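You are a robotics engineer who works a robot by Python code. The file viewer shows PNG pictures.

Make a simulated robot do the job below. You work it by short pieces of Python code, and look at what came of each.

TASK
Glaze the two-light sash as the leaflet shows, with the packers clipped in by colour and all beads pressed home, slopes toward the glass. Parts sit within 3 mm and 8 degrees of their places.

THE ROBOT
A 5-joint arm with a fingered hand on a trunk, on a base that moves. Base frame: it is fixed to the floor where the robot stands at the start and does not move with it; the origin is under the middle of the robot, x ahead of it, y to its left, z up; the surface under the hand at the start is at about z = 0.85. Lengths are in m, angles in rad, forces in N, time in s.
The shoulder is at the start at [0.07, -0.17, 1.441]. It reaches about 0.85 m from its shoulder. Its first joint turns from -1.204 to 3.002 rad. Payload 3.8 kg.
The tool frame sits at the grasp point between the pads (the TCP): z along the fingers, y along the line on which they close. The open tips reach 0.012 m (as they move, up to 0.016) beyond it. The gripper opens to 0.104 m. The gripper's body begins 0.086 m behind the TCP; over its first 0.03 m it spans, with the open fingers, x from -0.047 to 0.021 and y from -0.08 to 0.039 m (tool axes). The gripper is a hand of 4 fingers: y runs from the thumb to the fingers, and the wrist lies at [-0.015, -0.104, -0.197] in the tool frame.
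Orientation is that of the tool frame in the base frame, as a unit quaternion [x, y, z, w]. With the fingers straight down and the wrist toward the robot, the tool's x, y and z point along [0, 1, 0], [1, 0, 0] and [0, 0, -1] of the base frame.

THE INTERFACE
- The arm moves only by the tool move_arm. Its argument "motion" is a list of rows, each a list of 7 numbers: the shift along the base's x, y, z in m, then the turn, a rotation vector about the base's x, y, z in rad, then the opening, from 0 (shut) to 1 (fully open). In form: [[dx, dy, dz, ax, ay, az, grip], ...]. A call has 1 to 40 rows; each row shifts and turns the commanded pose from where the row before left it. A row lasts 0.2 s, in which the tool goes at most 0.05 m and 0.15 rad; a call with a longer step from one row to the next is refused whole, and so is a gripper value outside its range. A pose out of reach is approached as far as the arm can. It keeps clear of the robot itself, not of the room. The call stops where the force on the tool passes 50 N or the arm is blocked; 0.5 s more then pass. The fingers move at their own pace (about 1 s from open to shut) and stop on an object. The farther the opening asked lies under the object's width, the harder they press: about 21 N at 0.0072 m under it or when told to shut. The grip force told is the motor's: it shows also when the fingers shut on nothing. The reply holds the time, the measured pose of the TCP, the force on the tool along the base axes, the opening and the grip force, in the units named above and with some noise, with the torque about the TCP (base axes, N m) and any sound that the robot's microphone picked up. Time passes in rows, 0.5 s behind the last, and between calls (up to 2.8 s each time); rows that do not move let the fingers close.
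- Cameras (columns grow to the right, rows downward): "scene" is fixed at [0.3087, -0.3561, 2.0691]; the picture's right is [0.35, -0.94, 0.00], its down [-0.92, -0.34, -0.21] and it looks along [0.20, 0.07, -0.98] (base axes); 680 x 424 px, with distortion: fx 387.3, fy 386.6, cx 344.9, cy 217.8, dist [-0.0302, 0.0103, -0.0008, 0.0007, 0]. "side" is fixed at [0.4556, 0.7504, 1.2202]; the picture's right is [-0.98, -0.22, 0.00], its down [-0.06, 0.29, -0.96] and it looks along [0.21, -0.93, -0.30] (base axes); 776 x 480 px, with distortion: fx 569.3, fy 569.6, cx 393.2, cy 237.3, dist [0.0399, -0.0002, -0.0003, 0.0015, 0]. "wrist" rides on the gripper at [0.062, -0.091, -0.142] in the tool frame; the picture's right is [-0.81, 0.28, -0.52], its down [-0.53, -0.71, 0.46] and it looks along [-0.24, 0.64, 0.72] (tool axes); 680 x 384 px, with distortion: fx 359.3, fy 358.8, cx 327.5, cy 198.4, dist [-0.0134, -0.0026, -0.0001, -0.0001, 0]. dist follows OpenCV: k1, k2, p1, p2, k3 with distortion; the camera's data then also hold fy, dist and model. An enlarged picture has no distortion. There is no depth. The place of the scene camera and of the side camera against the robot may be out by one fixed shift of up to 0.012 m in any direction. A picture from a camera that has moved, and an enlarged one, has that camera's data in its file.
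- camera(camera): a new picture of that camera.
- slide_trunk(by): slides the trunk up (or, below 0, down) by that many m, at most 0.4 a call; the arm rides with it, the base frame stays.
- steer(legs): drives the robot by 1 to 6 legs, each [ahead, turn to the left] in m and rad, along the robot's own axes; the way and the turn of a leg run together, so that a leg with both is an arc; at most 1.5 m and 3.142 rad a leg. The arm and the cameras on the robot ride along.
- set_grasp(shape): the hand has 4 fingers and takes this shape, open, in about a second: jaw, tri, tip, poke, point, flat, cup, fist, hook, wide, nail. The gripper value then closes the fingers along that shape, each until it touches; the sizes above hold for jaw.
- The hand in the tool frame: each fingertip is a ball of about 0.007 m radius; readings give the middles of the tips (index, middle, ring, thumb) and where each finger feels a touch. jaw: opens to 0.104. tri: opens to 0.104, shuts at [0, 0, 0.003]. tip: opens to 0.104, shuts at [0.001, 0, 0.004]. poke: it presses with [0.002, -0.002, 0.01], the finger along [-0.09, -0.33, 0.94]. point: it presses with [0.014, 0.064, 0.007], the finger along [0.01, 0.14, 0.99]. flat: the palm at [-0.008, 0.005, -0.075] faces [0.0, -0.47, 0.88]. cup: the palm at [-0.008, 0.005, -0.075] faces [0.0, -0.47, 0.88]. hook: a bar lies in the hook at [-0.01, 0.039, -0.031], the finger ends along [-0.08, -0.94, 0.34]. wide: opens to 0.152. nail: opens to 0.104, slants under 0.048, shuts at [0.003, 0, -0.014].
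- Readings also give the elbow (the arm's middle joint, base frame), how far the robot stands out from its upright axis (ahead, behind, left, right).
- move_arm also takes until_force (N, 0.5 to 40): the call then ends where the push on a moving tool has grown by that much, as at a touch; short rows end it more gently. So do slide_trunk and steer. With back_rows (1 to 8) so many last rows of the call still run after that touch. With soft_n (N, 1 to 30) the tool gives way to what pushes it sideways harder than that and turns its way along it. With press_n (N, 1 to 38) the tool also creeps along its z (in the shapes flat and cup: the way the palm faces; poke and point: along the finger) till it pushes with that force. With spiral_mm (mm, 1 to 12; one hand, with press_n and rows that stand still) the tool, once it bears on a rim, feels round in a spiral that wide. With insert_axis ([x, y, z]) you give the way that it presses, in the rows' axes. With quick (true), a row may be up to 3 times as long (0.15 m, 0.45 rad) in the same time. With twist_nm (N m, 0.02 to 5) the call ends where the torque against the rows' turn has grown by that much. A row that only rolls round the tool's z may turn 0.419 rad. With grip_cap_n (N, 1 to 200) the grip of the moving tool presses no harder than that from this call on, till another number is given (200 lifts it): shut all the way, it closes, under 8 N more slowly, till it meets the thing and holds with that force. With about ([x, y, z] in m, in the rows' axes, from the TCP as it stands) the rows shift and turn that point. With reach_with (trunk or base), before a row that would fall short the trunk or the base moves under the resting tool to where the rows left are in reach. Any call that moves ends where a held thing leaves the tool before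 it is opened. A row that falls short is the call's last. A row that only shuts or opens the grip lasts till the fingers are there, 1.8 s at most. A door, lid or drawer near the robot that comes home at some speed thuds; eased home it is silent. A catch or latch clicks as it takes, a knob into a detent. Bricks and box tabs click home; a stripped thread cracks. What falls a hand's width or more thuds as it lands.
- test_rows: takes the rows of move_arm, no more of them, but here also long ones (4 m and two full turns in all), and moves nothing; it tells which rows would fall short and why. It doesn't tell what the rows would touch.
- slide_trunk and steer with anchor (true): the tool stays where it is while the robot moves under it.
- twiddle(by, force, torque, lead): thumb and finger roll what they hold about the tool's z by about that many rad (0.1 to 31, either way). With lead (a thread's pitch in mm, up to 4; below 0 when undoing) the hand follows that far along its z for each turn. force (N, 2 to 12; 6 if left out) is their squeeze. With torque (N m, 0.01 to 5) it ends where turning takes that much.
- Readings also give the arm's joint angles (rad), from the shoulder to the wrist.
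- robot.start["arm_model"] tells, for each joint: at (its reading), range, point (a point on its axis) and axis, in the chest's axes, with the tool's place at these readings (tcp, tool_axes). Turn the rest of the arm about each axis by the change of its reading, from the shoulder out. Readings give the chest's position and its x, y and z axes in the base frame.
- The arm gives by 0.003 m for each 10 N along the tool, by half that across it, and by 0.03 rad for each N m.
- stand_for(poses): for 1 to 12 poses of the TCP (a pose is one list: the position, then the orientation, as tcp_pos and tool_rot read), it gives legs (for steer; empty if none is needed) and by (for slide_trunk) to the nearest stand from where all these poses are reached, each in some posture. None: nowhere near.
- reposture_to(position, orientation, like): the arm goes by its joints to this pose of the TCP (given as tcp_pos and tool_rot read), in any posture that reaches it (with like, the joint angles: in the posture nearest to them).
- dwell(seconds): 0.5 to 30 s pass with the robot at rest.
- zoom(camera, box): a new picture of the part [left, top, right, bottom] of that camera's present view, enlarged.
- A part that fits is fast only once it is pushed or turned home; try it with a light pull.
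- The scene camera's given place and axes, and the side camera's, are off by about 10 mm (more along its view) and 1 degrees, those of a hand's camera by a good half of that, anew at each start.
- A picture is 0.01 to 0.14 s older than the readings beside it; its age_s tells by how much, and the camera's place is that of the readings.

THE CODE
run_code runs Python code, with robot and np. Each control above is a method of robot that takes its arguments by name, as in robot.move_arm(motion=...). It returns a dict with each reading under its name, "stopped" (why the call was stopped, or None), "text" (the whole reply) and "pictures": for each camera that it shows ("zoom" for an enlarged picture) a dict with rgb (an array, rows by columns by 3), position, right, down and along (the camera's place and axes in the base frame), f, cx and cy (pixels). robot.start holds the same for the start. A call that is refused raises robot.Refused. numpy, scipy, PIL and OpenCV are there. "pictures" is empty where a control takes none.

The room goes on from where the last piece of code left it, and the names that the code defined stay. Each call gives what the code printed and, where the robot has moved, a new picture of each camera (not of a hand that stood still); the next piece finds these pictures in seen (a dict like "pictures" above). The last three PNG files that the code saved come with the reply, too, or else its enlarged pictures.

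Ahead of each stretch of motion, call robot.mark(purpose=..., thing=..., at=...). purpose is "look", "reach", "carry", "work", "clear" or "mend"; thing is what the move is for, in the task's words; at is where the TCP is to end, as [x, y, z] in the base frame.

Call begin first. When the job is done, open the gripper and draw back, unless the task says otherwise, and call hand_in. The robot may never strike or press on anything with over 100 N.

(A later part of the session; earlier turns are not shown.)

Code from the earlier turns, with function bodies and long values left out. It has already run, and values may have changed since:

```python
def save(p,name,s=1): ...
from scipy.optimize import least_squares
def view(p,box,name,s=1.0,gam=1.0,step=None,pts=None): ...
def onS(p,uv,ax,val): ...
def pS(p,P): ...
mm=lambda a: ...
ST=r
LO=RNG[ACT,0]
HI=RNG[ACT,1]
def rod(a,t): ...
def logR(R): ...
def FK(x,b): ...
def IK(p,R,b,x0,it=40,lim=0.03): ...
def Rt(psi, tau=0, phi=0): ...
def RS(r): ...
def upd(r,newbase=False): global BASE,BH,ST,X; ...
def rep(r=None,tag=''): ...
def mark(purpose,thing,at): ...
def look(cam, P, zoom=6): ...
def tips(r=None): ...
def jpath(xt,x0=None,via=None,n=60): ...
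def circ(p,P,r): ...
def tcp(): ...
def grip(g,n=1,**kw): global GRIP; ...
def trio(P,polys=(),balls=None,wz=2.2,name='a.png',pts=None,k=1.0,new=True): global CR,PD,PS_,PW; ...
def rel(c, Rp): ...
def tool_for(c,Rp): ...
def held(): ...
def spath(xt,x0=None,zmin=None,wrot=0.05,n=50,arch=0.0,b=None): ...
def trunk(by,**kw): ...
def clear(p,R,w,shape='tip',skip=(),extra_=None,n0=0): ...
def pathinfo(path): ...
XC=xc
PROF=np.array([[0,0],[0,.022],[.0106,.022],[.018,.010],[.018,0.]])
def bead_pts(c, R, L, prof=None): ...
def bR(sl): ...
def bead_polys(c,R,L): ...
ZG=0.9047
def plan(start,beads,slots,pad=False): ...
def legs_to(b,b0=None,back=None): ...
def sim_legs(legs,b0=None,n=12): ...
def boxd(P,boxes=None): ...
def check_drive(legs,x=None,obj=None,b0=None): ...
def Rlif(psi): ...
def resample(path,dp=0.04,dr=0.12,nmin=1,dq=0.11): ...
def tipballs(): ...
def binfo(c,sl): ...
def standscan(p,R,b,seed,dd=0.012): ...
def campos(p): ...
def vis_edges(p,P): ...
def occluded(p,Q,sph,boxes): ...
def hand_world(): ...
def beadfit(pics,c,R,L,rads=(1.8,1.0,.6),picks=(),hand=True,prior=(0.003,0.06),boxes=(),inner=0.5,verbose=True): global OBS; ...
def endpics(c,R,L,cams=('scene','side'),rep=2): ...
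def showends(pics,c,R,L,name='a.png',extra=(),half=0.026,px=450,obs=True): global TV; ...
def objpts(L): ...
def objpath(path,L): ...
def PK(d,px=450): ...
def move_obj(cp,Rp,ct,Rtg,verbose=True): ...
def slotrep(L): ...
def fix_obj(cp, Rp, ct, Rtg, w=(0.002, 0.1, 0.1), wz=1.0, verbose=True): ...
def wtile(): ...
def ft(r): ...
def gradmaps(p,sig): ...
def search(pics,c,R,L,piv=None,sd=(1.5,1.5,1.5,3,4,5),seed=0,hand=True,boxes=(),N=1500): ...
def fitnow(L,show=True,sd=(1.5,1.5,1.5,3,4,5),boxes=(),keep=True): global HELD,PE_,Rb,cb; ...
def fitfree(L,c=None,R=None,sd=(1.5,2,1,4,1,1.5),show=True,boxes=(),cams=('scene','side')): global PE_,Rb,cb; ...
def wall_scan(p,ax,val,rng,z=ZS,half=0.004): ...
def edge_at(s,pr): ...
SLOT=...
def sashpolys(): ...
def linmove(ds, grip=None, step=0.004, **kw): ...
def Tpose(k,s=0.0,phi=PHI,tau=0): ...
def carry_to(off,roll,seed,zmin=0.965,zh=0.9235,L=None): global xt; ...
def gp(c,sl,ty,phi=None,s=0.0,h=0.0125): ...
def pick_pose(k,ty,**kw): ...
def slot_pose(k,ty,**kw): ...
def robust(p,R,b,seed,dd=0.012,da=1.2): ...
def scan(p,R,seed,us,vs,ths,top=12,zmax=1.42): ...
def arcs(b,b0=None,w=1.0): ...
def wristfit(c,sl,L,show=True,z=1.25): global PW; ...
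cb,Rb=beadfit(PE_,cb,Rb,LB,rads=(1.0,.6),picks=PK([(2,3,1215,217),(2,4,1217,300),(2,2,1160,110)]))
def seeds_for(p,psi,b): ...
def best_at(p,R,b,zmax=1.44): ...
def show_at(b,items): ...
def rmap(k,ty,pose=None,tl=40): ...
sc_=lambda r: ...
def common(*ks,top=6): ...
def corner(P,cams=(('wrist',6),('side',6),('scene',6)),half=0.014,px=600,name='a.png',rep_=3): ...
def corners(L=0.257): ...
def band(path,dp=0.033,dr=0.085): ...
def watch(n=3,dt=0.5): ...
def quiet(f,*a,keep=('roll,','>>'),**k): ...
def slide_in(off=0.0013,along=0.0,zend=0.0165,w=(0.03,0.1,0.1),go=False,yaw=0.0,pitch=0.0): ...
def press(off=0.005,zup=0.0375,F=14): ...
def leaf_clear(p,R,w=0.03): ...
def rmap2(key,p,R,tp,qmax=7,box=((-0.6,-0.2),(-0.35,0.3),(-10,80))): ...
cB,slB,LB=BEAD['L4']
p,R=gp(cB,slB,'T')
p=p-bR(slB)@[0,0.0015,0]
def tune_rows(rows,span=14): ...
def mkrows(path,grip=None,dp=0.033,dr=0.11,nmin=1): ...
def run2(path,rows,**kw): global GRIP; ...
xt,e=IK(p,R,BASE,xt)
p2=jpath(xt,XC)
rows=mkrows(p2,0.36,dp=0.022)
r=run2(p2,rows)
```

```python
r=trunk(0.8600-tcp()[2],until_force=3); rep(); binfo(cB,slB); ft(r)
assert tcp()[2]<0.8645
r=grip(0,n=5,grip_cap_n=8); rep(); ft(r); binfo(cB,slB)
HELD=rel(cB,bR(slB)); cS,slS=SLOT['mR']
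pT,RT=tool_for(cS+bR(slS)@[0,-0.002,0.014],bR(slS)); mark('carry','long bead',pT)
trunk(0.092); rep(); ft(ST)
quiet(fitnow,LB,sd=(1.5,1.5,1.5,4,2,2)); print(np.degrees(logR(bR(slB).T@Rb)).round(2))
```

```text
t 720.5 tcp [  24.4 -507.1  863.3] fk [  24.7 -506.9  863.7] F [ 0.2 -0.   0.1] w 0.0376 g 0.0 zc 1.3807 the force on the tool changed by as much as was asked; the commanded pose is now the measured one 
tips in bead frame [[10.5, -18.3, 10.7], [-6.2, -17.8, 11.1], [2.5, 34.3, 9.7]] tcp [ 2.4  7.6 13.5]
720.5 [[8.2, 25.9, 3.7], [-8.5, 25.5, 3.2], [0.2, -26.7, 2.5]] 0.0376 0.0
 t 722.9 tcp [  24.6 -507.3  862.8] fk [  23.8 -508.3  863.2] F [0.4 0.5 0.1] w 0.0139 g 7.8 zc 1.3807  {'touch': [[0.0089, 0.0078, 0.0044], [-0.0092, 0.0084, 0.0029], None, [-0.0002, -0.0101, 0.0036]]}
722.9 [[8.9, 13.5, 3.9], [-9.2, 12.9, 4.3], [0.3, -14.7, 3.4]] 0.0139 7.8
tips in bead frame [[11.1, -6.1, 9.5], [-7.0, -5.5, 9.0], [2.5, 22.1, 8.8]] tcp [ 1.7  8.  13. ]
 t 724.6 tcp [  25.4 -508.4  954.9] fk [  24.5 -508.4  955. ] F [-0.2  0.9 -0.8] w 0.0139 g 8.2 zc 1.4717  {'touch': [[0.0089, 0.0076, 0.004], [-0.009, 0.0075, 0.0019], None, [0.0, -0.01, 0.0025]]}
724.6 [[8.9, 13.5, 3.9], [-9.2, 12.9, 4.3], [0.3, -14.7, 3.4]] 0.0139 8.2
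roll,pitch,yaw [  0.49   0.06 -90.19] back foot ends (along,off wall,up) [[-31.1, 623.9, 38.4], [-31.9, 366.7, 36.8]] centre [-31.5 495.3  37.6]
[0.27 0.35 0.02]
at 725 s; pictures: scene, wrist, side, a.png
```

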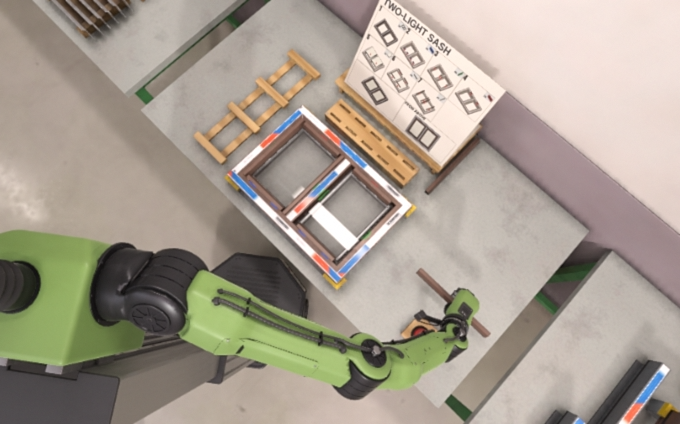

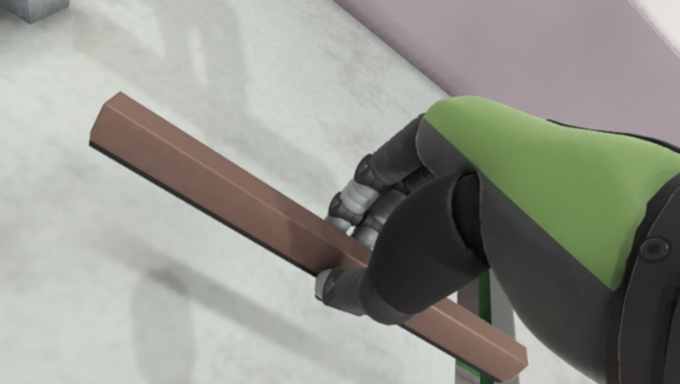

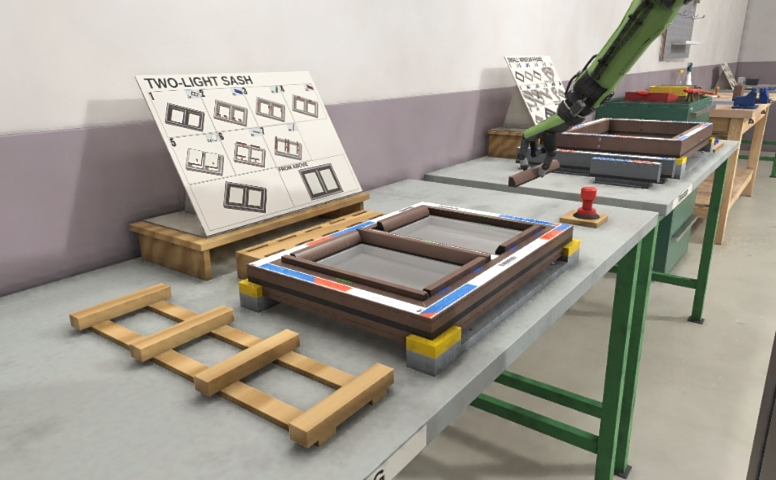

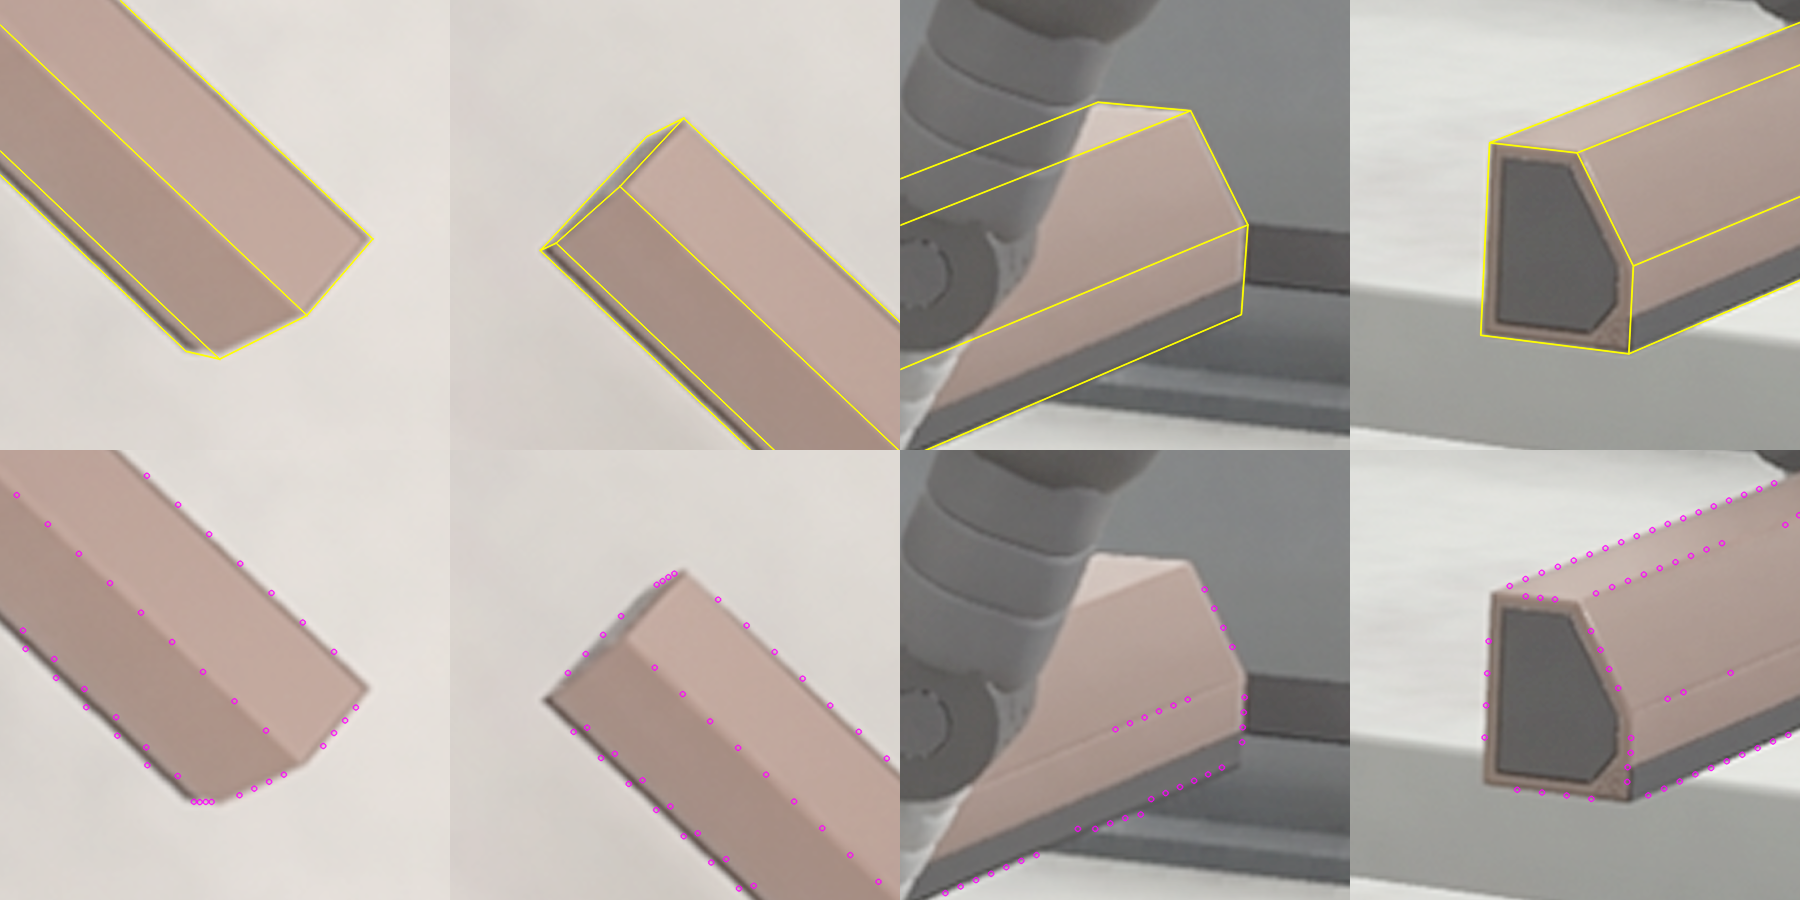

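```python
pT,RT=tool_for(cS+bR(slS)@[0,-0.003,0.027],bR(slS)); xt=standscan(pT,RT,[BASE[0],BASE[1],np.degrees(BASE[2])],[-0.87,1.96,1.9,0.26,1.21,1.29])
PP={'j':jpath(xt,XC),'s':spath(xt,XC,zmin=0.97,arch=0.02)}
for k,pp in PP.items():
    print(k,pathinfo(pp),objpath(pp,LB)); print(np.array([np.r_[x[:5],FK(x,BASE)[0],np.degrees(np.arccos(-FK(x,BASE)[1][2,2])),objpath([x],LB)] for x in pp[::7]]).round(3)); band(pp)
```

```text
[-0.516  0.001 36.899] [-0.87  1.95  1.9   0.26  1.22  1.31] [(1.306, 1.1), (1.313, 1.1), (1.299, 1.1), (1.317, 1.0), (1.295, 1.2)]
j {'zmin': 0.955, 'zmax': 1.11, 'end': [-0.3, -18.5, 1110.4], 'clear': 0.163, 'tilt': 6.2, 'jump': 0.02} [0.942 0.078]
[[-0.778  1.096  0.735  0.393  1.585  0.025 -0.507  0.955  2.328  0.942  0.084]
 [-0.789  1.197  0.873  0.378  1.542  0.075 -0.45   0.982  4.012  0.967  0.096]
 [-0.801  1.299  1.011  0.362  1.499  0.111 -0.386  1.007  5.233  0.992  0.078]
 [-0.812  1.4    1.149  0.346  1.457  0.131 -0.319  1.03   5.976  1.013  0.095]
 [-0.823  1.502  1.287  0.331  1.414  0.136 -0.252  1.051  6.236  1.033  0.11 ]
 [-0.835  1.603  1.425  0.315  1.371  0.127 -0.187  1.069  6.015  1.05   0.128]
 [-0.846  1.705  1.563  0.299  1.328  0.103 -0.127  1.083  5.332  1.065  0.143]
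 [-0.857  1.806  1.7    0.283  1.285  0.068 -0.075  1.096  4.252  1.079  0.157]
 [-0.869  1.907  1.838  0.268  1.242  0.022 -0.033  1.106  3.036  1.092  0.164]]
21 .........### # ............
s {'zmin': 0.955, 'zmax': 1.11, 'end': [-0.3, -18.5, 1110.4], 'clear': 0.163, 'tilt': 5.6, 'jump': 0.029} [0.942 0.05 ]
[[-0.778  1.096  0.735  0.393  1.585  0.025 -0.507  0.955  2.328  0.942  0.084]
 [-0.899  1.213  0.909  0.473  1.554  0.033 -0.444  0.973  3.497  0.954  0.091]
 [-0.948  1.275  1.1    0.456  1.449  0.028 -0.372  0.972  5.464  0.948  0.053]
 [-0.965  1.335  1.29   0.4    1.332  0.024 -0.298  0.976  5.303  0.952  0.05 ]
 [-0.969  1.429  1.469  0.341  1.241  0.021 -0.225  0.993  4.637  0.972  0.06 ]
 [-0.965  1.568  1.63   0.3    1.196  0.017 -0.153  1.023  4.4    1.003  0.077]
 [-0.942  1.751  1.772  0.279  1.198  0.008 -0.083  1.061  4.063  1.043  0.115]
 [-0.874  1.951  1.897  0.261  1.224 -0.    -0.018  1.11   2.687  1.098  0.17 ]]
21 ........#### . ............
at 725 s; pictures: scene, wrist, side
```

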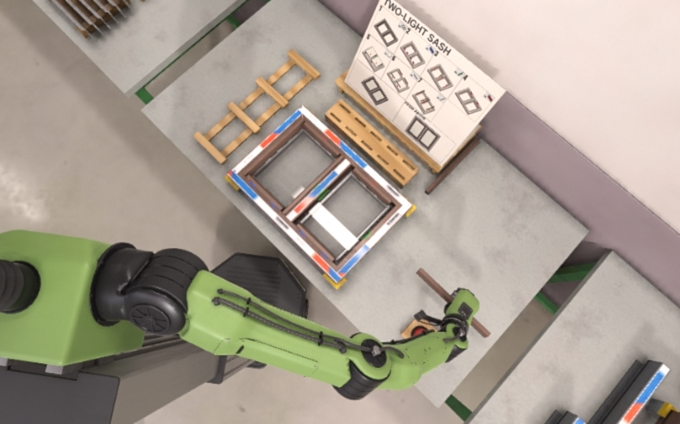

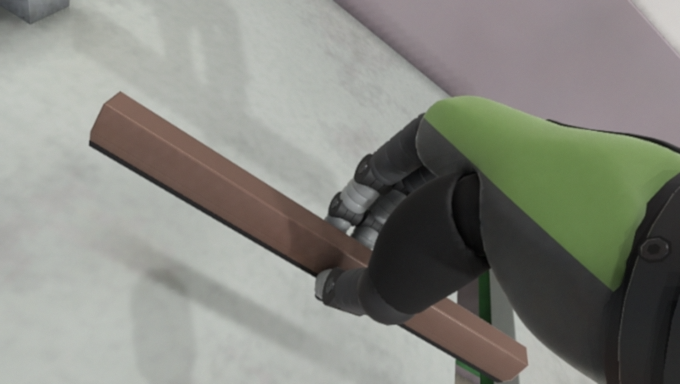

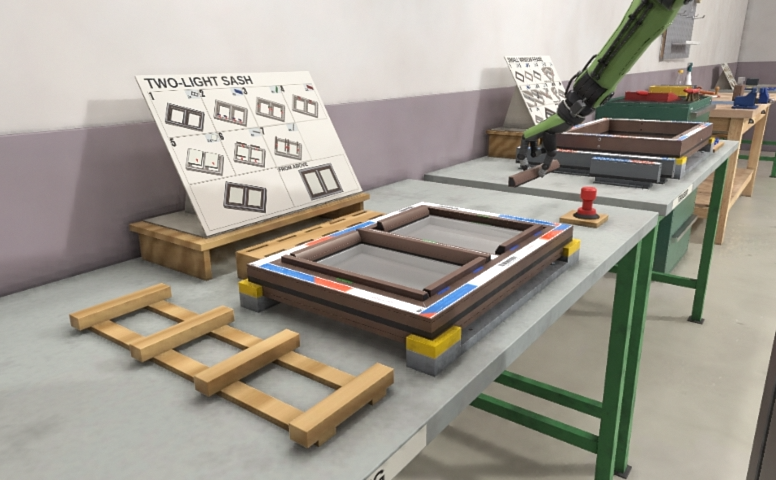

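```python
def tune2(rows,span=16,mg=1.75):
    out=[]; rep_=[]; tot=0.
    for r in rows:
        ok={}
        def t(k):
            if k not in ok:
                rr=list(r); rr[2]+=(k*0.5-tot)/1000; ok[k]=robot.test_rows(motion=out+[rr])['text'].startswith('every')
            return ok[k]
        kc=int(round(tot*2)); k0=next((kc+k for k in(0,2,-2,4,-4,6,-6,8,-8,10,-10) if t(kc+k)),None)
        if k0 is None: print(rep_); raise Exception('row not in reach')
        def edge(s):
            lo,hi=k0,k0+s*span
            while abs(hi-lo)>1:
                m=(lo+hi)//2
                if t(m): lo=m
                else: hi=m
            return lo/2
        a,b=edge(-1),edge(1); m=min(mg,(b-a)/2); new=float(np.clip((a+b)/2*0.4,a+m,b-m))
        rr=list(r); rr[2]+=(new-tot)/1000; out.append(rr); tot=new; rep_.append(f'[{a} {b}]{tot:.1f}')
    print('  ',' '.join(rep_)); return out
path=PP['j']; rows=tune2(mkrows(path,None,0.033,0.085))
```

```text
[-6.0 5.0]-0.2 [-5.5 5.5]0.0 [-6.0 4.0]-0.4 [-4.5 5.5]0.2 [-2.0 7.5]1.1 [-1.5 7.5]1.2 [-3.5 5.0]0.3 [-3.5 5.0]0.3 [-3.0 5.0]0.4 [-3.0 5.0]0.4 [-3.0 4.5]0.3 [-3.5 4.0]0.1 [-4.5 3.0]-0.3 [-4.0 3.5]-0.1 [-4.0 3.0]-0.2 [-7.0 0.5]-1.3 [-6.0 1.0]-1.0 [-6.5 0.5]-1.2 [-7.0 0.0]-1.8 [-4.0 3.0]-0.2 [-5.0 2.5]-0.5
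at 725 s; pictures: scene, wrist, side
```

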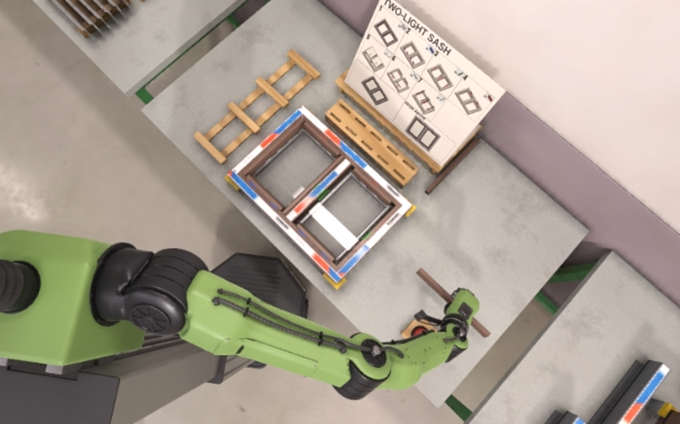

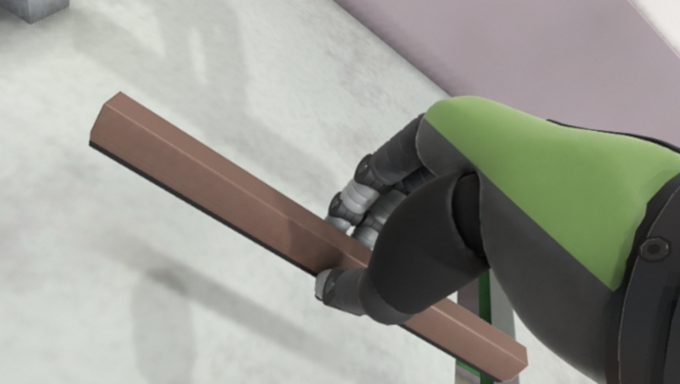

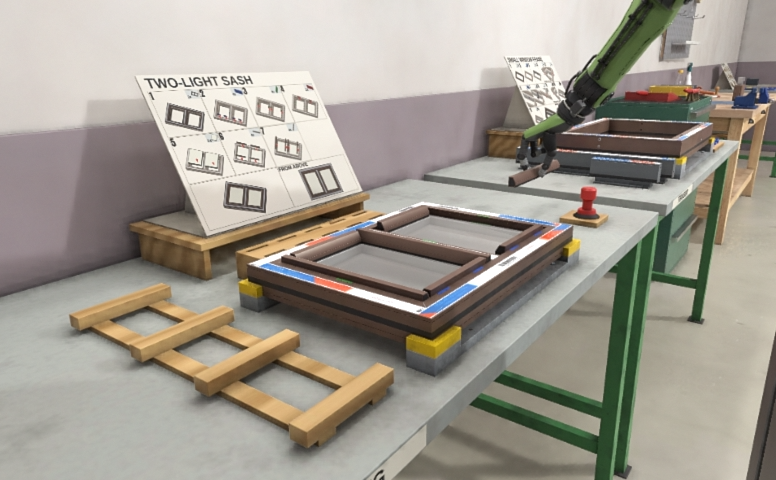

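```python
r0=mkrows(path,None,0.033,0.085); rows=[[ (a+b)/2 for a,b in zip(u,v)] for u,v in zip(r0,rows)]
run2(path,rows); rep(); ft(ST)
trunk(ZG+0.031-held()[0][2]); rep()
quiet(fitnow,LB,sd=(1.5,2,1.5,3,1,1.5))
```

```text
>> heard: thud
 t 725.8 tcp [  66.1 -459.5  976.8] fk [  67.1 -459.2  977.4] F [ 0.2 -0.5 -0.6] w 0.0001 g 0.4 zc 1.4716 stopped in row 5: the held thing left the tool; the commanded pose is now the measured one {'heard': 'thud'}
725.8 [[8.9, 7.1, 5.1], [-7.6, 6.9, 4.1], [0.8, -10.2, 2.1]] 0.0001 0.4
 t 726.8 tcp [  67.4 -458.5  947.3] fk [  68.1 -458.3  947.5] F [ 0.3 -0.2  0. ] w 0.0001 g 8.2 zc 1.4412  
roll,pitch,yaw [ -4.09   5.36 -79.28] back foot ends (along,off wall,up) [[-97.7, 570.5, 36.8], [-50.6, 317.7, 30.5]] centre [-74.2 444.1  33.7]
at 727 s; pictures: scene, wrist, side, a.png
```

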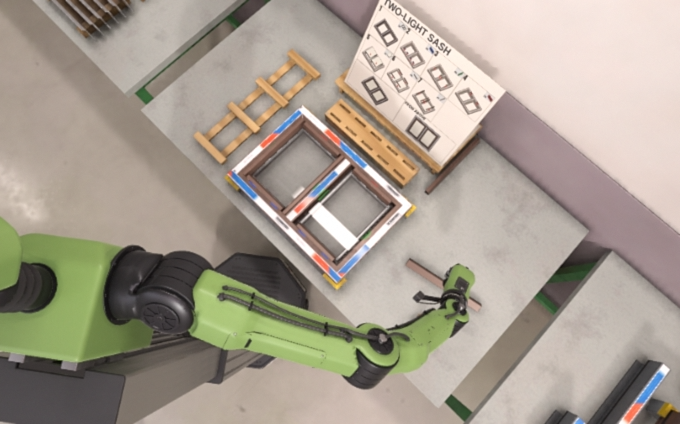

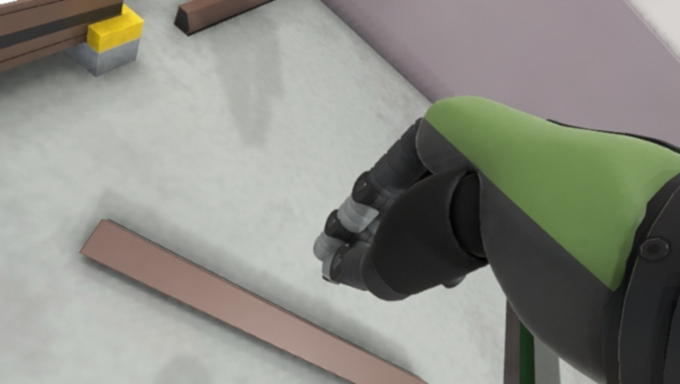

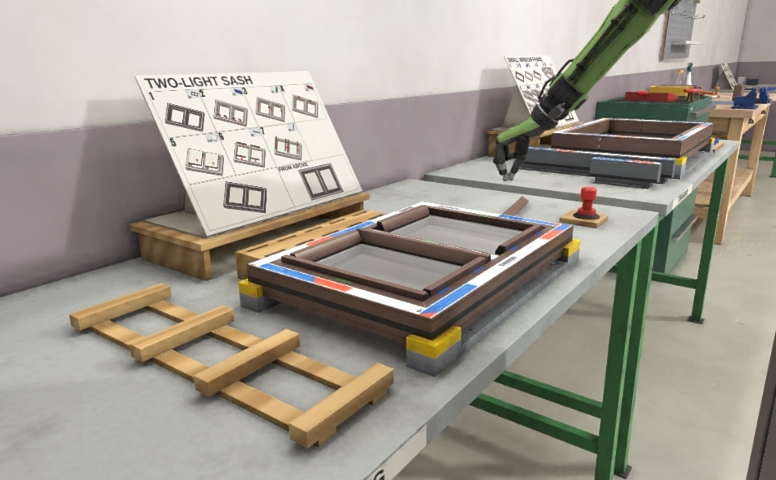

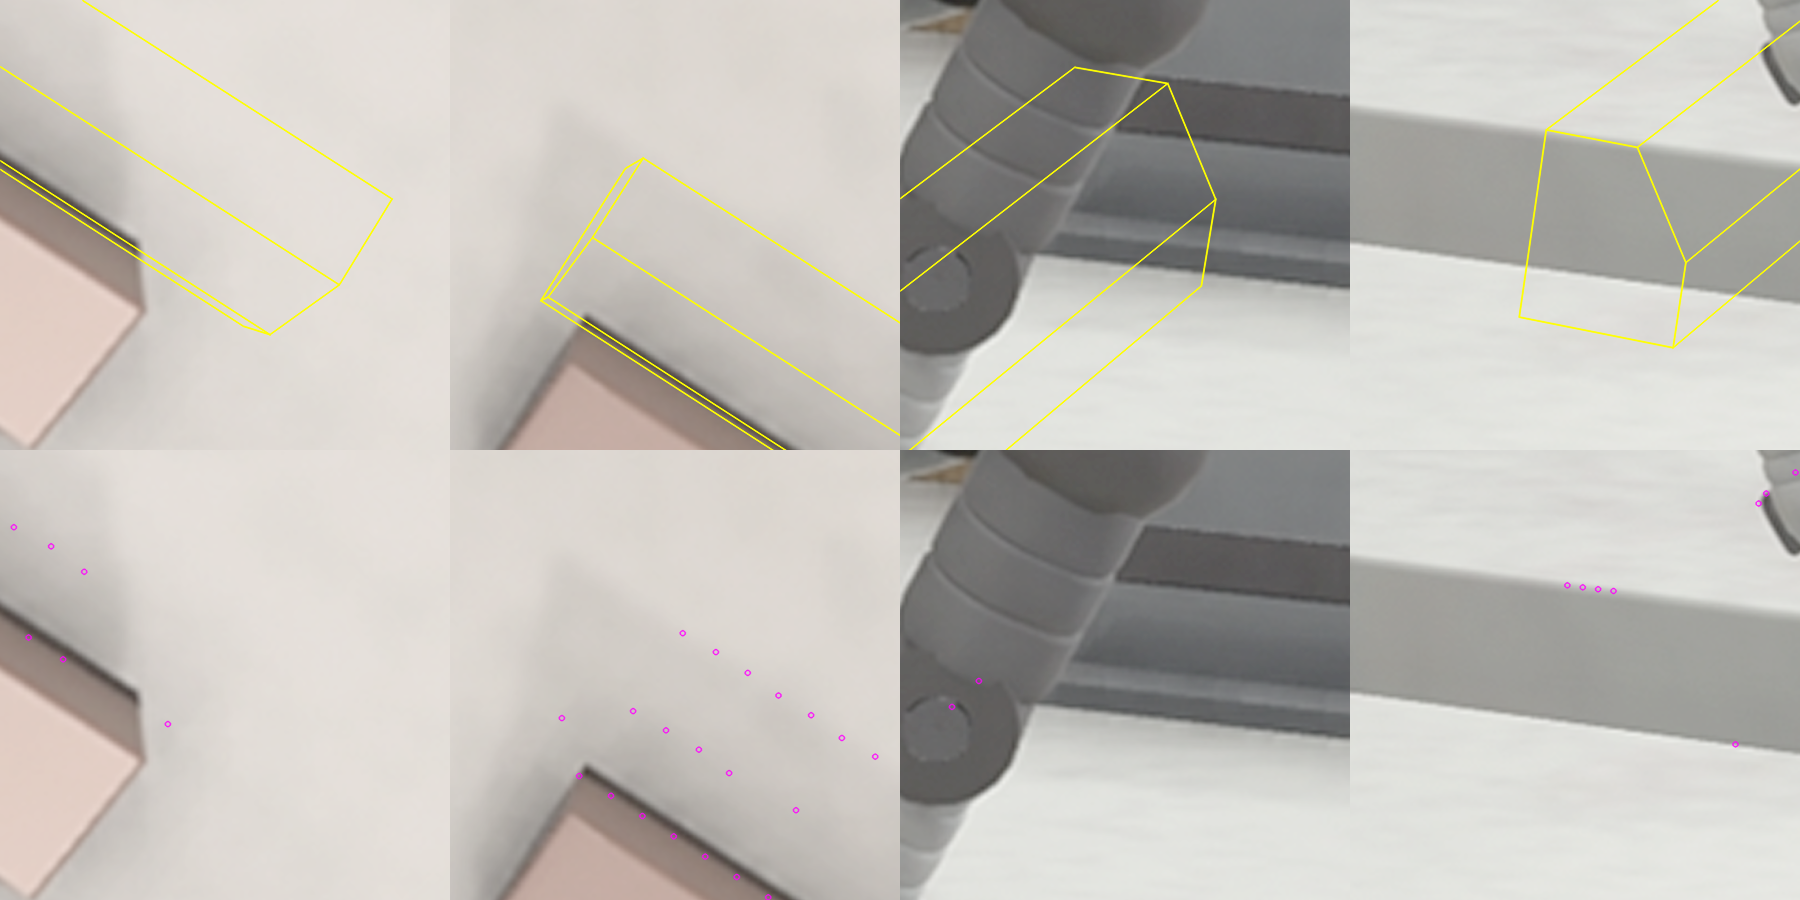

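```python
print(np.round(rows[:6],4))
P0=np.array([0.06,-0.46,0.86]); a=look('scene',P0,4); b=look('side',P0,6); w=look('wrist',P0,1.0)
save(np.vstack([np.hstack([view(a,[0,0,680,424],None,1.3,.7,50,None)[:550,:880],view(b,[0,0,776,480],None,1.15,.7,50,None)[:550,:880]])]),'a.png')
print(mm(onS(seen['scene'] if 'cam' in seen['scene'] else dict(seen['scene'],cam='scene'),[[409,261],[481,305]],0.865)))
```

```text
[[ 0.0113  0.0042  0.0039 -0.0017 -0.0048  0.0281  0.    ]
 [ 0.0276  0.012   0.0103 -0.0042 -0.0112  0.0713  0.    ]
 [ 0.0265  0.0142  0.0102 -0.0043 -0.0102  0.073   0.    ]
 [ 0.0252  0.0163  0.0107 -0.0043 -0.0091  0.0747  0.    ]
 [ 0.0238  0.0184  0.0108 -0.0043 -0.008   0.0764  0.    ]
 [ 0.0221  0.0204  0.0103 -0.0043 -0.0069  0.0781  0.    ]]
Traceback (most recent call last):
  File "code379", line 4, in <module>
    print(mm(onS(seen['scene'] if 'cam' in seen['scene'] else dict(seen['scene'],cam='scene'),[[409,261],[481,305]],0.865)))
             ~~~^^^^^^^^^^^^^^^^^^^^^^^^^^^^^^^^^^^^^^^^^^^^^^^^^^^^^^^^^^^^^^^^^^^^^^^^^^^^^^^^^^^^^^^^^^^^^^^^^^^^^^^^^^
TypeError: onS() missing 1 required positional argument: 'val'
at 729 s; pictures: a.png
```

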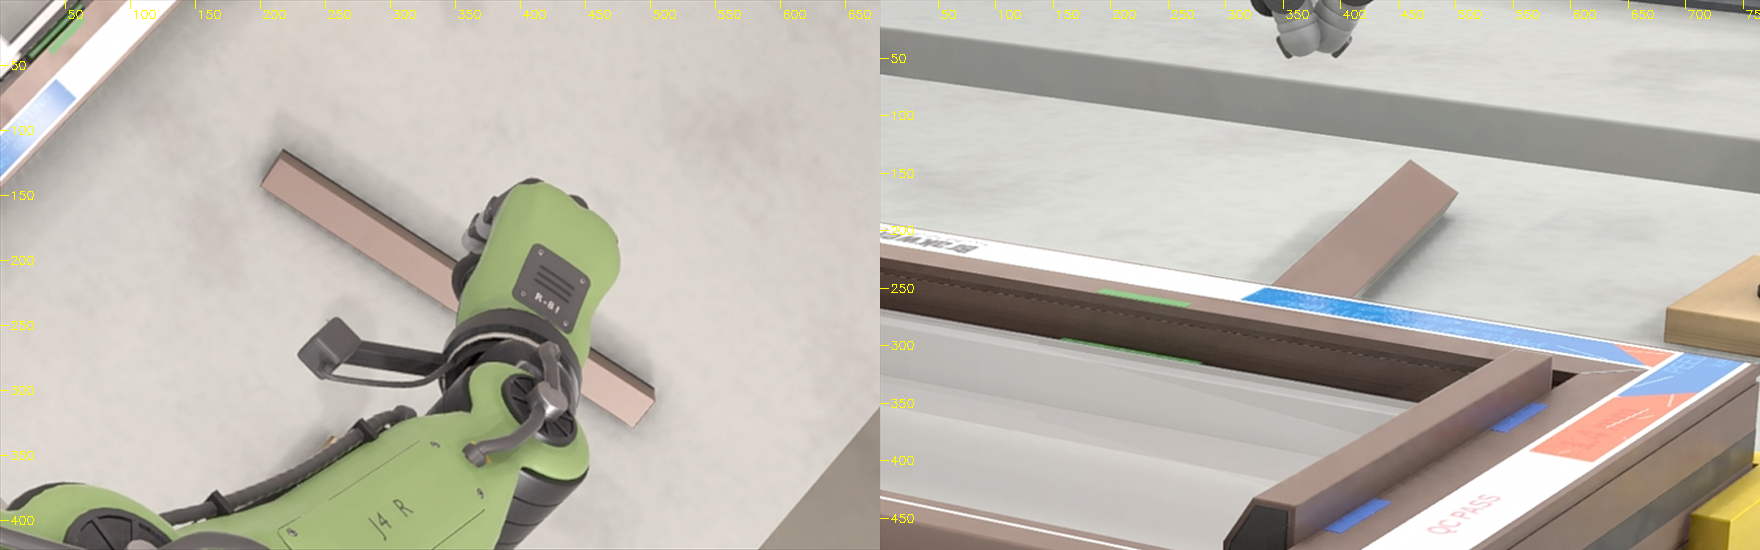

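```python
picks=[(a,5,np.array([276,168])/1.3),(a,0,np.array([654,403])/1.3),(a,6,np.array([260,184])/1.3),(a,1,np.array([637,427])/1.3),(a,9,np.array([282,150])/1.3),(a,4,np.array([653,388])/1.3),(b,0,np.array([530,160])/1.15),(b,1,np.array([577,193])/1.15)]
R0_=bR(190)@rod([1,0,0],np.radians(-121.7)); c0=np.array([0.06,-0.46,0.8706])
cb,Rb=beadfit([a,b],c0,R0_,LB,rads=(),picks=picks,prior=(0.05,0.3))
PE_=endpics(cb,Rb,LB); cb,Rb=beadfit(PE_,cb,Rb,LB,rads=(1.5,1.0,.6)); P=bead_pts(cb,Rb,LB); print(mm(P))
hd=np.degrees(np.arctan2(Rb[1,0],Rb[0,0]))+90; print('heading',hd,'roll',np.degrees(logR(bR(hd).T@Rb)).round(1))
showends(PE_,cb,Rb,LB)
```

```text
fit n 0 med 0.32 c [  69.1 -470.5  856.7] shift [  9.1 -10.5 -13.9] turn(bead axes) [ 1.12 -2.97  5.2 ]
fit n 195 med 0.15 c [  69.8 -470.2  853.2] shift [ 0.7  0.4 -3.5] turn(bead axes) [-0.61 -0.55  1.86]
[[  90.6 -595.8  870.8]
 [  72.3 -600.4  859.5]
 [  77.9 -600.8  850.6]
 [  91.8 -598.5  850.5]
 [ 100.1 -596.4  855.6]
 [  49.1 -344.5  835.6]
 [  30.8 -349.1  824.3]
 [  36.4 -349.4  815.4]
 [  50.3 -347.1  815.3]
 [  58.7 -345.   820.4]]
heading 189.36675666213822 roll [-121.     4.7    8.3]
at 731 s; pictures: a.png
```

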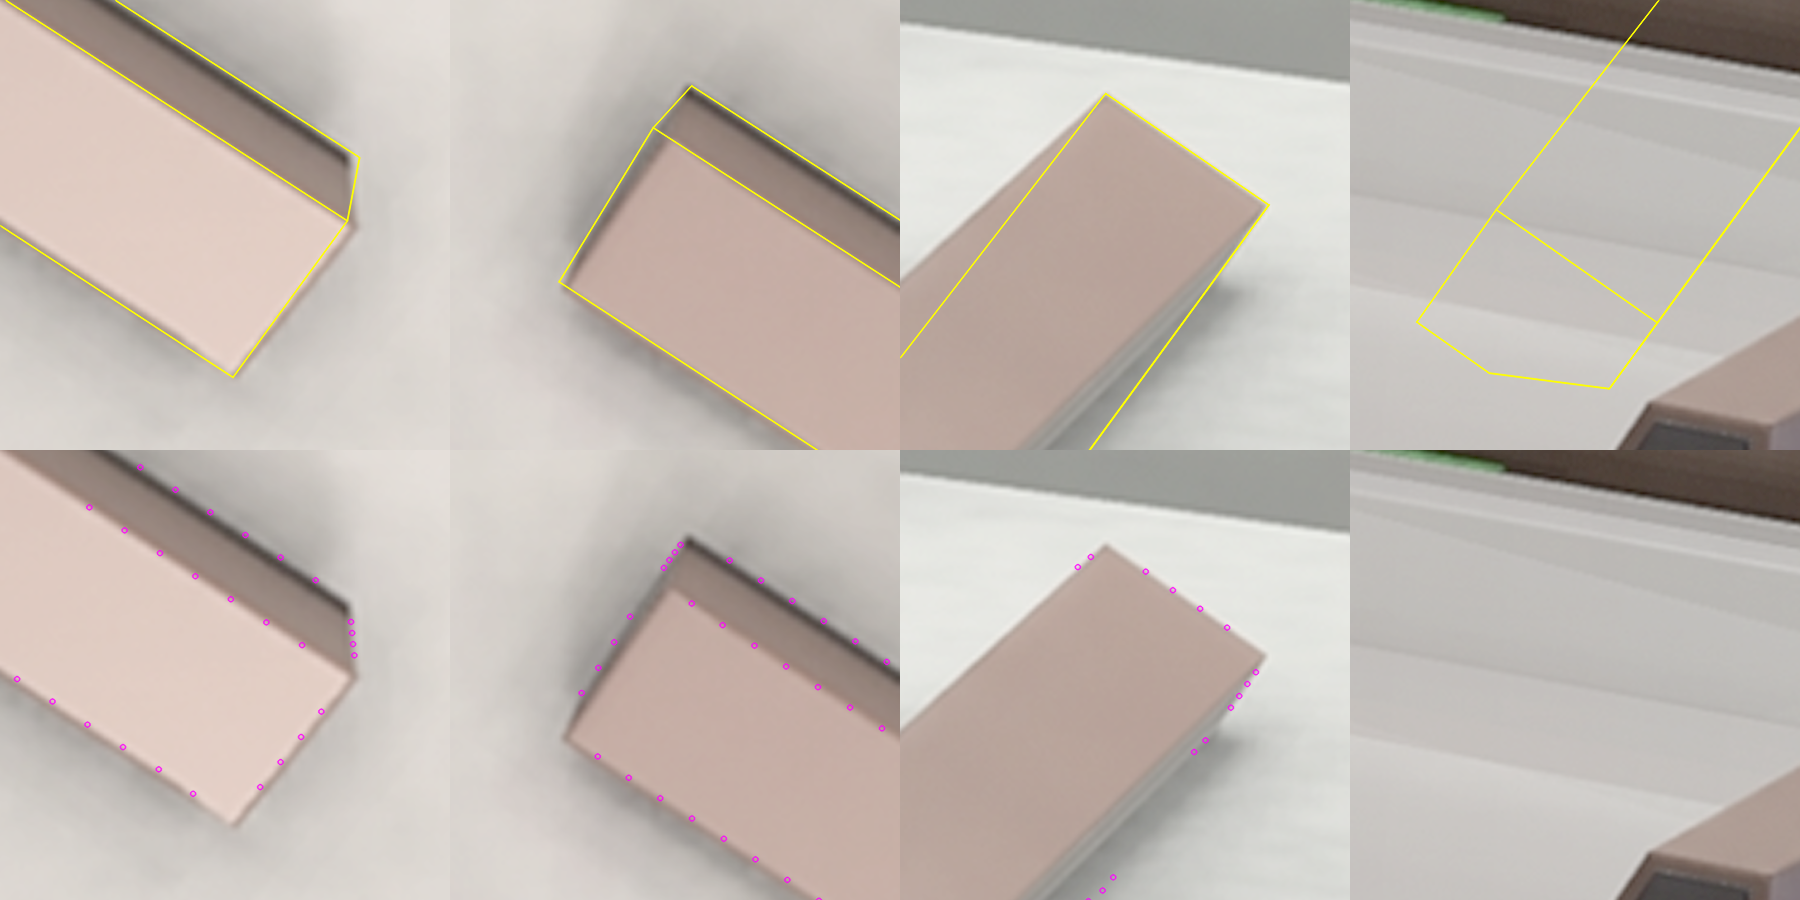

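```python
pk=PK([(0,0,356,228),(0,4,349,158),(0,1,234,378),(1,5,670,138),(1,6,564,288),(1,9,688,87),(2,0,1105,95),(2,1,1266,206)])
def tablefit(pk,x0,roll0,fix=False):
    def pose(x):
        R=bR(x[2])@rod([1,0,0],np.radians(roll0 if fix else x[3])); c=np.r_[x[:2],0]; c[2]=0.85+x[4]-bead_pts(c,R,LB)[:,2].min(); return c,R
    def f(x):
        P=bead_pts(*pose(x),LB); return np.r_[np.concatenate([(pS(p,P[i])[0]-m)/circ(p,P[i],.001)[1] for p,i,m in pk]),x[4]*300,(x[3]-roll0)*.01]
    s=least_squares(f,np.r_[x0,roll0,0],x_scale=[.001,.001,1,1,.001]); print(s.x.round(4),s.fun.round(1)); return pose(s.x),s.x
(cb,Rb),xf=tablefit(pk,[0.065,-0.47,189.4],-121.7); showends(PE_,cb,Rb,LB,obs=False); print(mm(bead_pts(cb,Rb,LB)))
HD=xf[2]; AP=cb.copy()
```

```text
[   0.0671   -0.4712  190.7905 -119.6437   -0.0005] [ 0.4 -0.1  0.1 -0.4  0.3  0.3 -0.2 -0.3 -0.2  0.3 -0.1 -0.4  0.1  0.2  0.4  0.1 -0.2  0. ]
[[  91.1 -597.5  870. ]
 [  72.3 -601.1  859.2]
 [  77.5 -600.1  850. ]
 [  91.3 -597.4  849.5]
 [  99.9 -595.8  854.4]
 [  43.  -344.8  870. ]
 [  24.2 -348.4  859.2]
 [  29.3 -347.4  850. ]
 [  43.2 -344.8  849.5]
 [  51.7 -343.2  854.4]]
at 731 s; pictures: a.png
```

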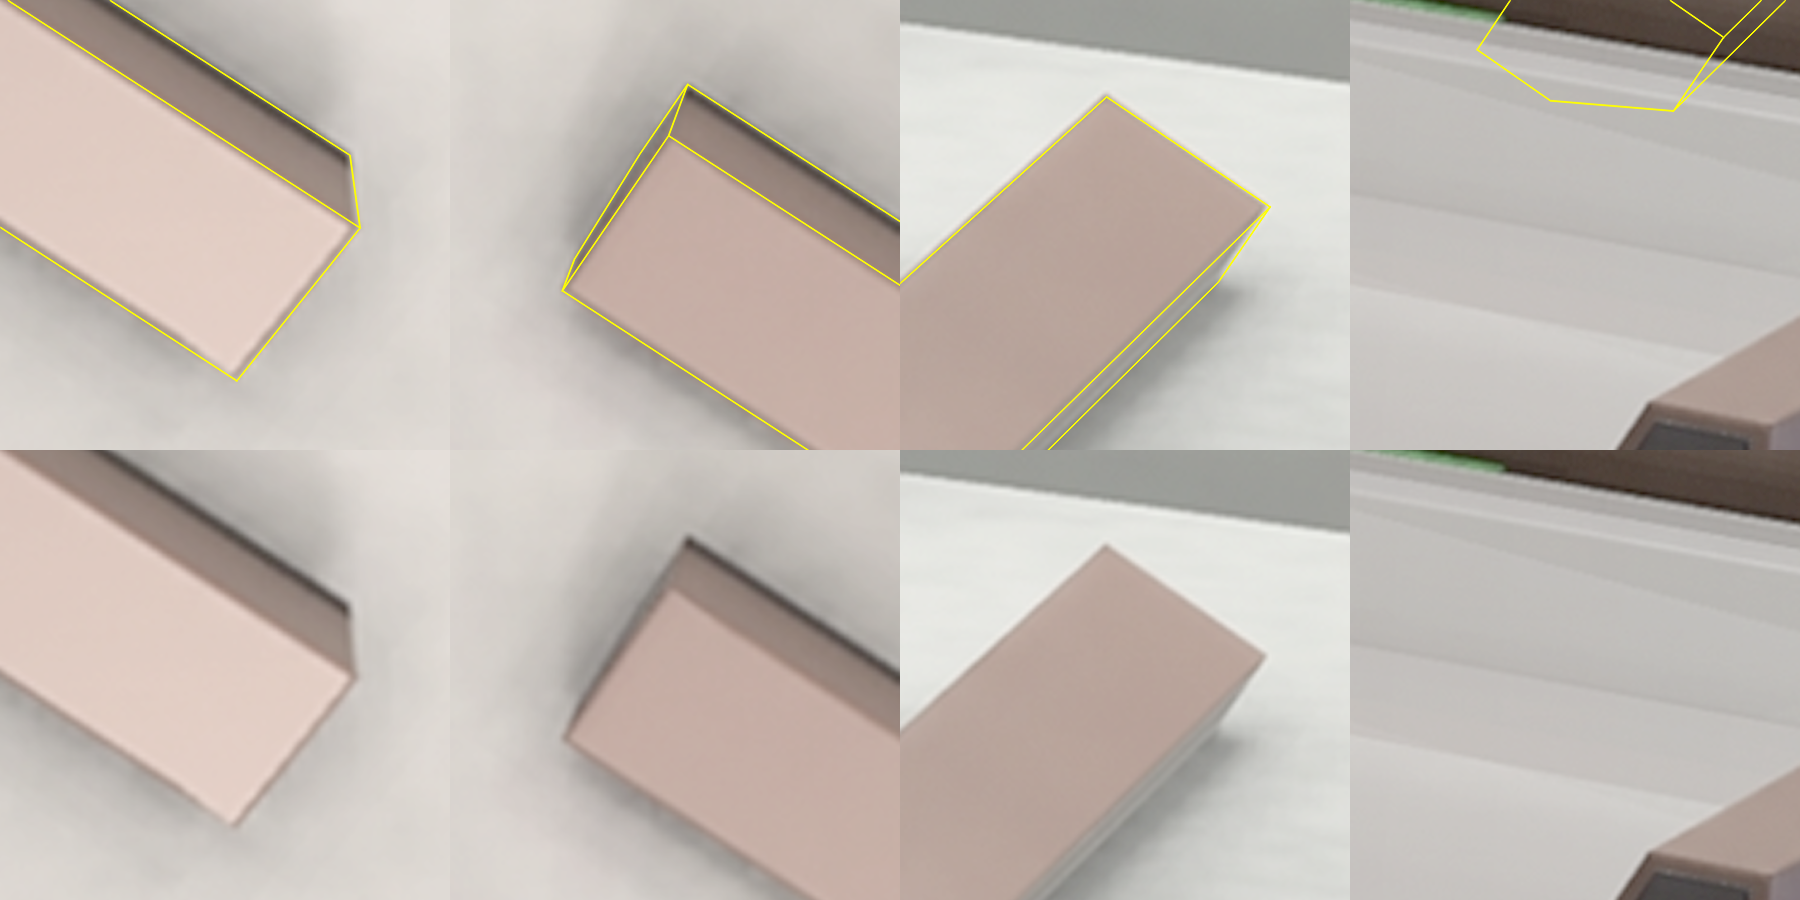

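```python
print(PROF); EA=np.array([np.cos(np.radians(HD-180)),np.sin(np.radians(HD-180)),0]); PSI=HD-180
FM=np.array([0,0.049,0.0038]); TM=np.array([0,-0.049,0.003])
def ballpos(a,h): return np.r_[AP[:2],0.85]+EA*a/1000+[0,0,h/1000]
def solve_ball(a,h,x0,wy=0.03,wt=0.08,wp=0.002,phi=4):
    Rg=Rt(PSI,0,phi)
    def f(q):
        p,R=FK(np.r_[q,x0[5]],BASE)[:2]; return np.r_[p+R@FM-ballpos(a,h),np.array([wp,wt,wy])*logR(Rg.T@R)]
    s=least_squares(f,x0[:5],bounds=(LO+.02,HI-.02),xtol=1e-12,ftol=1e-12); return np.r_[s.x,x0[5]]
for phim in (4,):
    Rg=Rt(PSI,0,phim); xm,e=IK(ballpos(10,24)-Rg@FM,Rg,BASE,XC); print(xm.round(3),e)
    for a,h in ((-13,25),(0,24.3),(14,24),(22,22.5),(37,22)):
        x=solve_ball(a,h,xm); p,R=FK(x,BASE)[:2]; print(a,x.round(2),'err',mm(p+R@FM-ballpos(a,h)),'rot',np.degrees(logR(Rt(PSI).T@R)).round(1),'thumb h',mm((p+R@TM)[2]-.85),clear(p,R,0.083,'jaw',skip=('table',))[0])
```

```text
[[0.     0.    ]
 [0.     0.022 ]
 [0.0106 0.022 ]
 [0.018  0.01  ]
 [0.018  0.    ]]
[-0.748  1.085  0.742  0.497  1.416  1.394] 6.244882659649535e-09
-13 [-0.9   1.16  0.85  0.44  1.53  1.39] err [ 0. -0. -0.] rot [ 2.5  0.  -0. ] thumb h 30.0 ('lifter', (15.3, 28))
0 [-0.82  1.12  0.79  0.47  1.47  1.39] err [ 0. -0. -0.] rot [-1.1  0.  -0. ] thumb h 23.1 ('lifter', (26.8, 28))
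14 [-0.72  1.07  0.72  0.51  1.4   1.39] err [-0.  0.  0.] rot [-5.2 -0.   0. ] thumb h 16.0 ('lifter', (39.3, 32))
22 [-0.64  1.04  0.65  0.55  1.34  1.39] err [-0.  0.  0.] rot [-8.2 -0.   0. ] thumb h 9.3 ('lifter', (41.7, 47))
37 [-0.45  0.96  0.45  0.68  1.21  1.39] err [-0.  0.  0.] rot [-14.9  -0.    0.4] thumb h -2.5 ('lifter', (25.0, 47))
at 731 s; pictures: none, as the robot has not moved
```

```python
p,R,J,_=FK(xm,BASE); n=np.linalg.inv(J)[5]; print('dz per a, along:',(n[:3]@EA).round(2),(n[:3]@np.cross([0,0,1],EA)).round(2),' mm per deg about tool axes',(R.T@n[3:]*1000*np.pi/180).round(2))
for w,phim in ((0.062,0),(0.062,2),(0.07,0)):
    FM=np.array([0,w/2+0.0075,0.0039]); TM=np.array([0,-w/2-0.0075,0.003])
    Rg=Rt(PSI,0,phim); xm,e=IK(ballpos(10,24)-Rg@FM,Rg,BASE,XC); print(w,xm.round(3),e)
    for a,h in ((-12,25),(0,24.3),(14,24),(23,23),(28,25),(36,32)):
        x=solve_ball(a,h,xm,wy=0.006,phi=phim); p,R=FK(x,BASE)[:2]; print(a,x.round(2),'err',mm(p+R@FM-ballpos(a,h)),'rot',np.degrees(logR(Rt(PSI).T@R)).round(1),'thumb h',mm((p+R@TM)[2]-.85),clear(p,R,w,'jaw',skip=('table',))[0])
```

```text
dz per a, along: -0.82 0.89  mm per deg about tool axes [-3.72 -3.73  2.11]
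0.062 [-0.867  1.194  0.833  0.449  1.553  1.374] 1.6518855082178064e-07
-12 [-1.    1.26  0.9   0.44  1.65  1.37] err [ 0. -0. -0.] rot [ 6.1  0.  -0.5] thumb h 34.1 ('lifter', (34.9, 28))
0 [-0.93  1.22  0.86  0.44  1.59  1.37] err [ 0. -0. -0.] rot [ 2.7  0.  -0.2] thumb h 28.9 ('lifter', (45.1, 32))
14 [-0.84  1.18  0.82  0.45  1.54  1.37] err [-0.  0.  0.] rot [-1.1 -0.   0.1] thumb h 23.5 ('lifter', (55.1, 32))
23 [-0.78  1.15  0.78  0.46  1.49  1.37] err [-0.  0.  0.] rot [-3.7 -0.   0.4] thumb h 18.9 ('lifter', (60.9, 47))
28 [-0.76  1.15  0.77  0.47  1.49  1.37] err [-0.  0.  0.] rot [-4.5 -0.   0.4] thumb h 19.9 ('lifter', (62.8, 47))
36 [-0.77  1.17  0.78  0.46  1.51  1.37] err [-0.  0.  0.] rot [-4.6 -0.   0.4] thumb h 26.8 ('lifter', (72.4, 47))
0.062 [-0.814  1.153  0.799  0.464  1.499  1.38 ] 6.220030772838233e-11
-12 [-0.95  1.22  0.87  0.44  1.59  1.38] err [ 0. -0. -0.] rot [ 3.9 -0.  -0.4] thumb h 31.2 ('lifter', (33.8, 28))
0 [-0.88  1.18  0.84  0.45  1.54  1.38] err [ 0. -0. -0.] rot [ 0.7 -0.  -0.2] thumb h 26.1 ('lifter', (42.8, 32))
14 [-0.79  1.14  0.78  0.47  1.48  1.38] err [-0.  0.  0.] rot [-3.   0.   0.1] thumb h 20.8 ('lifter', (53.2, 32))
23 [-0.72  1.11  0.74  0.49  1.44  1.38] err [-0.  0.  0.] rot [-5.7  0.   0.4] thumb h 16.3 ('lifter', (55.1, 47))
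28 [-0.71  1.11  0.73  0.49  1.43  1.38] err [-0.  0.  0.] rot [-6.4  0.   0.5] thumb h 17.3 ('lifter', (56.9, 47))
36 [-0.71  1.13  0.74  0.48  1.45  1.38] err [-0.  0.  0.] rot [-6.5  0.   0.5] thumb h 24.2 ('lifter', (66.4, 47))
0.07 [-0.864  1.183  0.83   0.45   1.541  1.377] 1.8801771212737784e-07
-12 [-1.    1.25  0.9   0.44  1.64  1.38] err [ 0. -0. -0.] rot [ 6.1  0.  -0.5] thumb h 34.9 ('lifter', (28.4, 28))
0 [-0.93  1.21  0.86  0.44  1.58  1.38] err [ 0. -0. -0.] rot [ 2.7  0.  -0.2] thumb h 29.2 ('lifter', (38.7, 28))
14 [-0.84  1.17  0.82  0.45  1.53  1.38] err [-0.  0.  0.] rot [-1.  -0.   0.1] thumb h 23.3 ('lifter', (50.5, 32))
23 [-0.77  1.14  0.78  0.47  1.48  1.38] err [-0.  0.  0.] rot [-3.7 -0.   0.4] thumb h 18.4 ('lifter', (57.0, 32))
28 [-0.76  1.14  0.77  0.47  1.48  1.38] err [-0.  0.  0.] rot [-4.4 -0.   0.5] thumb h 19.3 ('lifter', (60.7, 47))
36 [-0.77  1.16  0.78  0.46  1.5   1.38] err [-0.  0.  0.] rot [-4.5 -0.   0.5] thumb h 26.2 ('lifter', (69.3, 32))
at 731 s; pictures: none, as the robot has not moved
```

```python
w=0.062; FM=np.array([0,w/2+0.0075,0.0039]); TM=np.array([0,-w/2-0.0075,0.003]); Rg=Rt(PSI,0,2); xm,e=IK(ballpos(10,24)-Rg@FM,Rg,BASE,XC)
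xs0=solve_ball(-12,25,xm,wy=0.006,phi=2); p2=jpath(xs0,XC); print(pathinfo(p2),min(clear(*FK(x,BASE)[:2],w,'jaw',skip=('table',))[0][1][0] for x in p2[::5]))
mark('mend','long bead',FK(xs0,BASE)[0])
def go(path,grip=None,dp=0.033,dr=0.11,nmin=1,**kw):
    r=run2(path,mkrows(path,grip,dp,dr,nmin),**kw); rep(); return r
def ballrep():
    T_=tips(); print('tips (a,along,h)',[mm([(t-AP)@EA,(t-AP)@np.cross([0,0,1],EA),t[2]-.85]).tolist() for t in T_[[0,1,3]]],'rot',np.degrees(logR(Rt(PSI).T@RS(ST))).round(1))
go(p2,0.6,nmin=4); trunk(xs0[5]+0.003-X[5]); rep(); ft(ST); ballrep()
trio(ballpos(0,20),bead_polys(cb,Rb,LB),k=1.3)
```

```text
{'zmin': 0.944, 'zmax': 0.948, 'end': [17.9, -480.9, 943.9], 'clear': 0.154, 'tilt': 3.9, 'jump': 0.003} 45.5
 t 732.8 tcp [  18.1 -480.5  944.6] fk [  17.3 -480.5  943.5] F [-0.8  0.3  0.5] w 0.0623 g 0.0 zc 1.4425  
 t 734.1 tcp [  19.4 -480.4  883.6] fk [  18.3 -480.4  884.1] F [0.2 0.5 0.3] w 0.0623 g 0.0 zc 1.3824  
734.1 [[8.6, 38.1, 4.9], [-9.3, 38.2, 4.3], [0.6, -39.4, 2.9]] 0.0623 0.0
tips (a,along,h) [[-11.0, 8.8, 26.1], [-10.7, -9.1, 26.7], [-88.1, 0.1, 33.4]] rot [ 4.  -0.  -0.5]
at 734 s; pictures: scene, wrist, side, a.png
```

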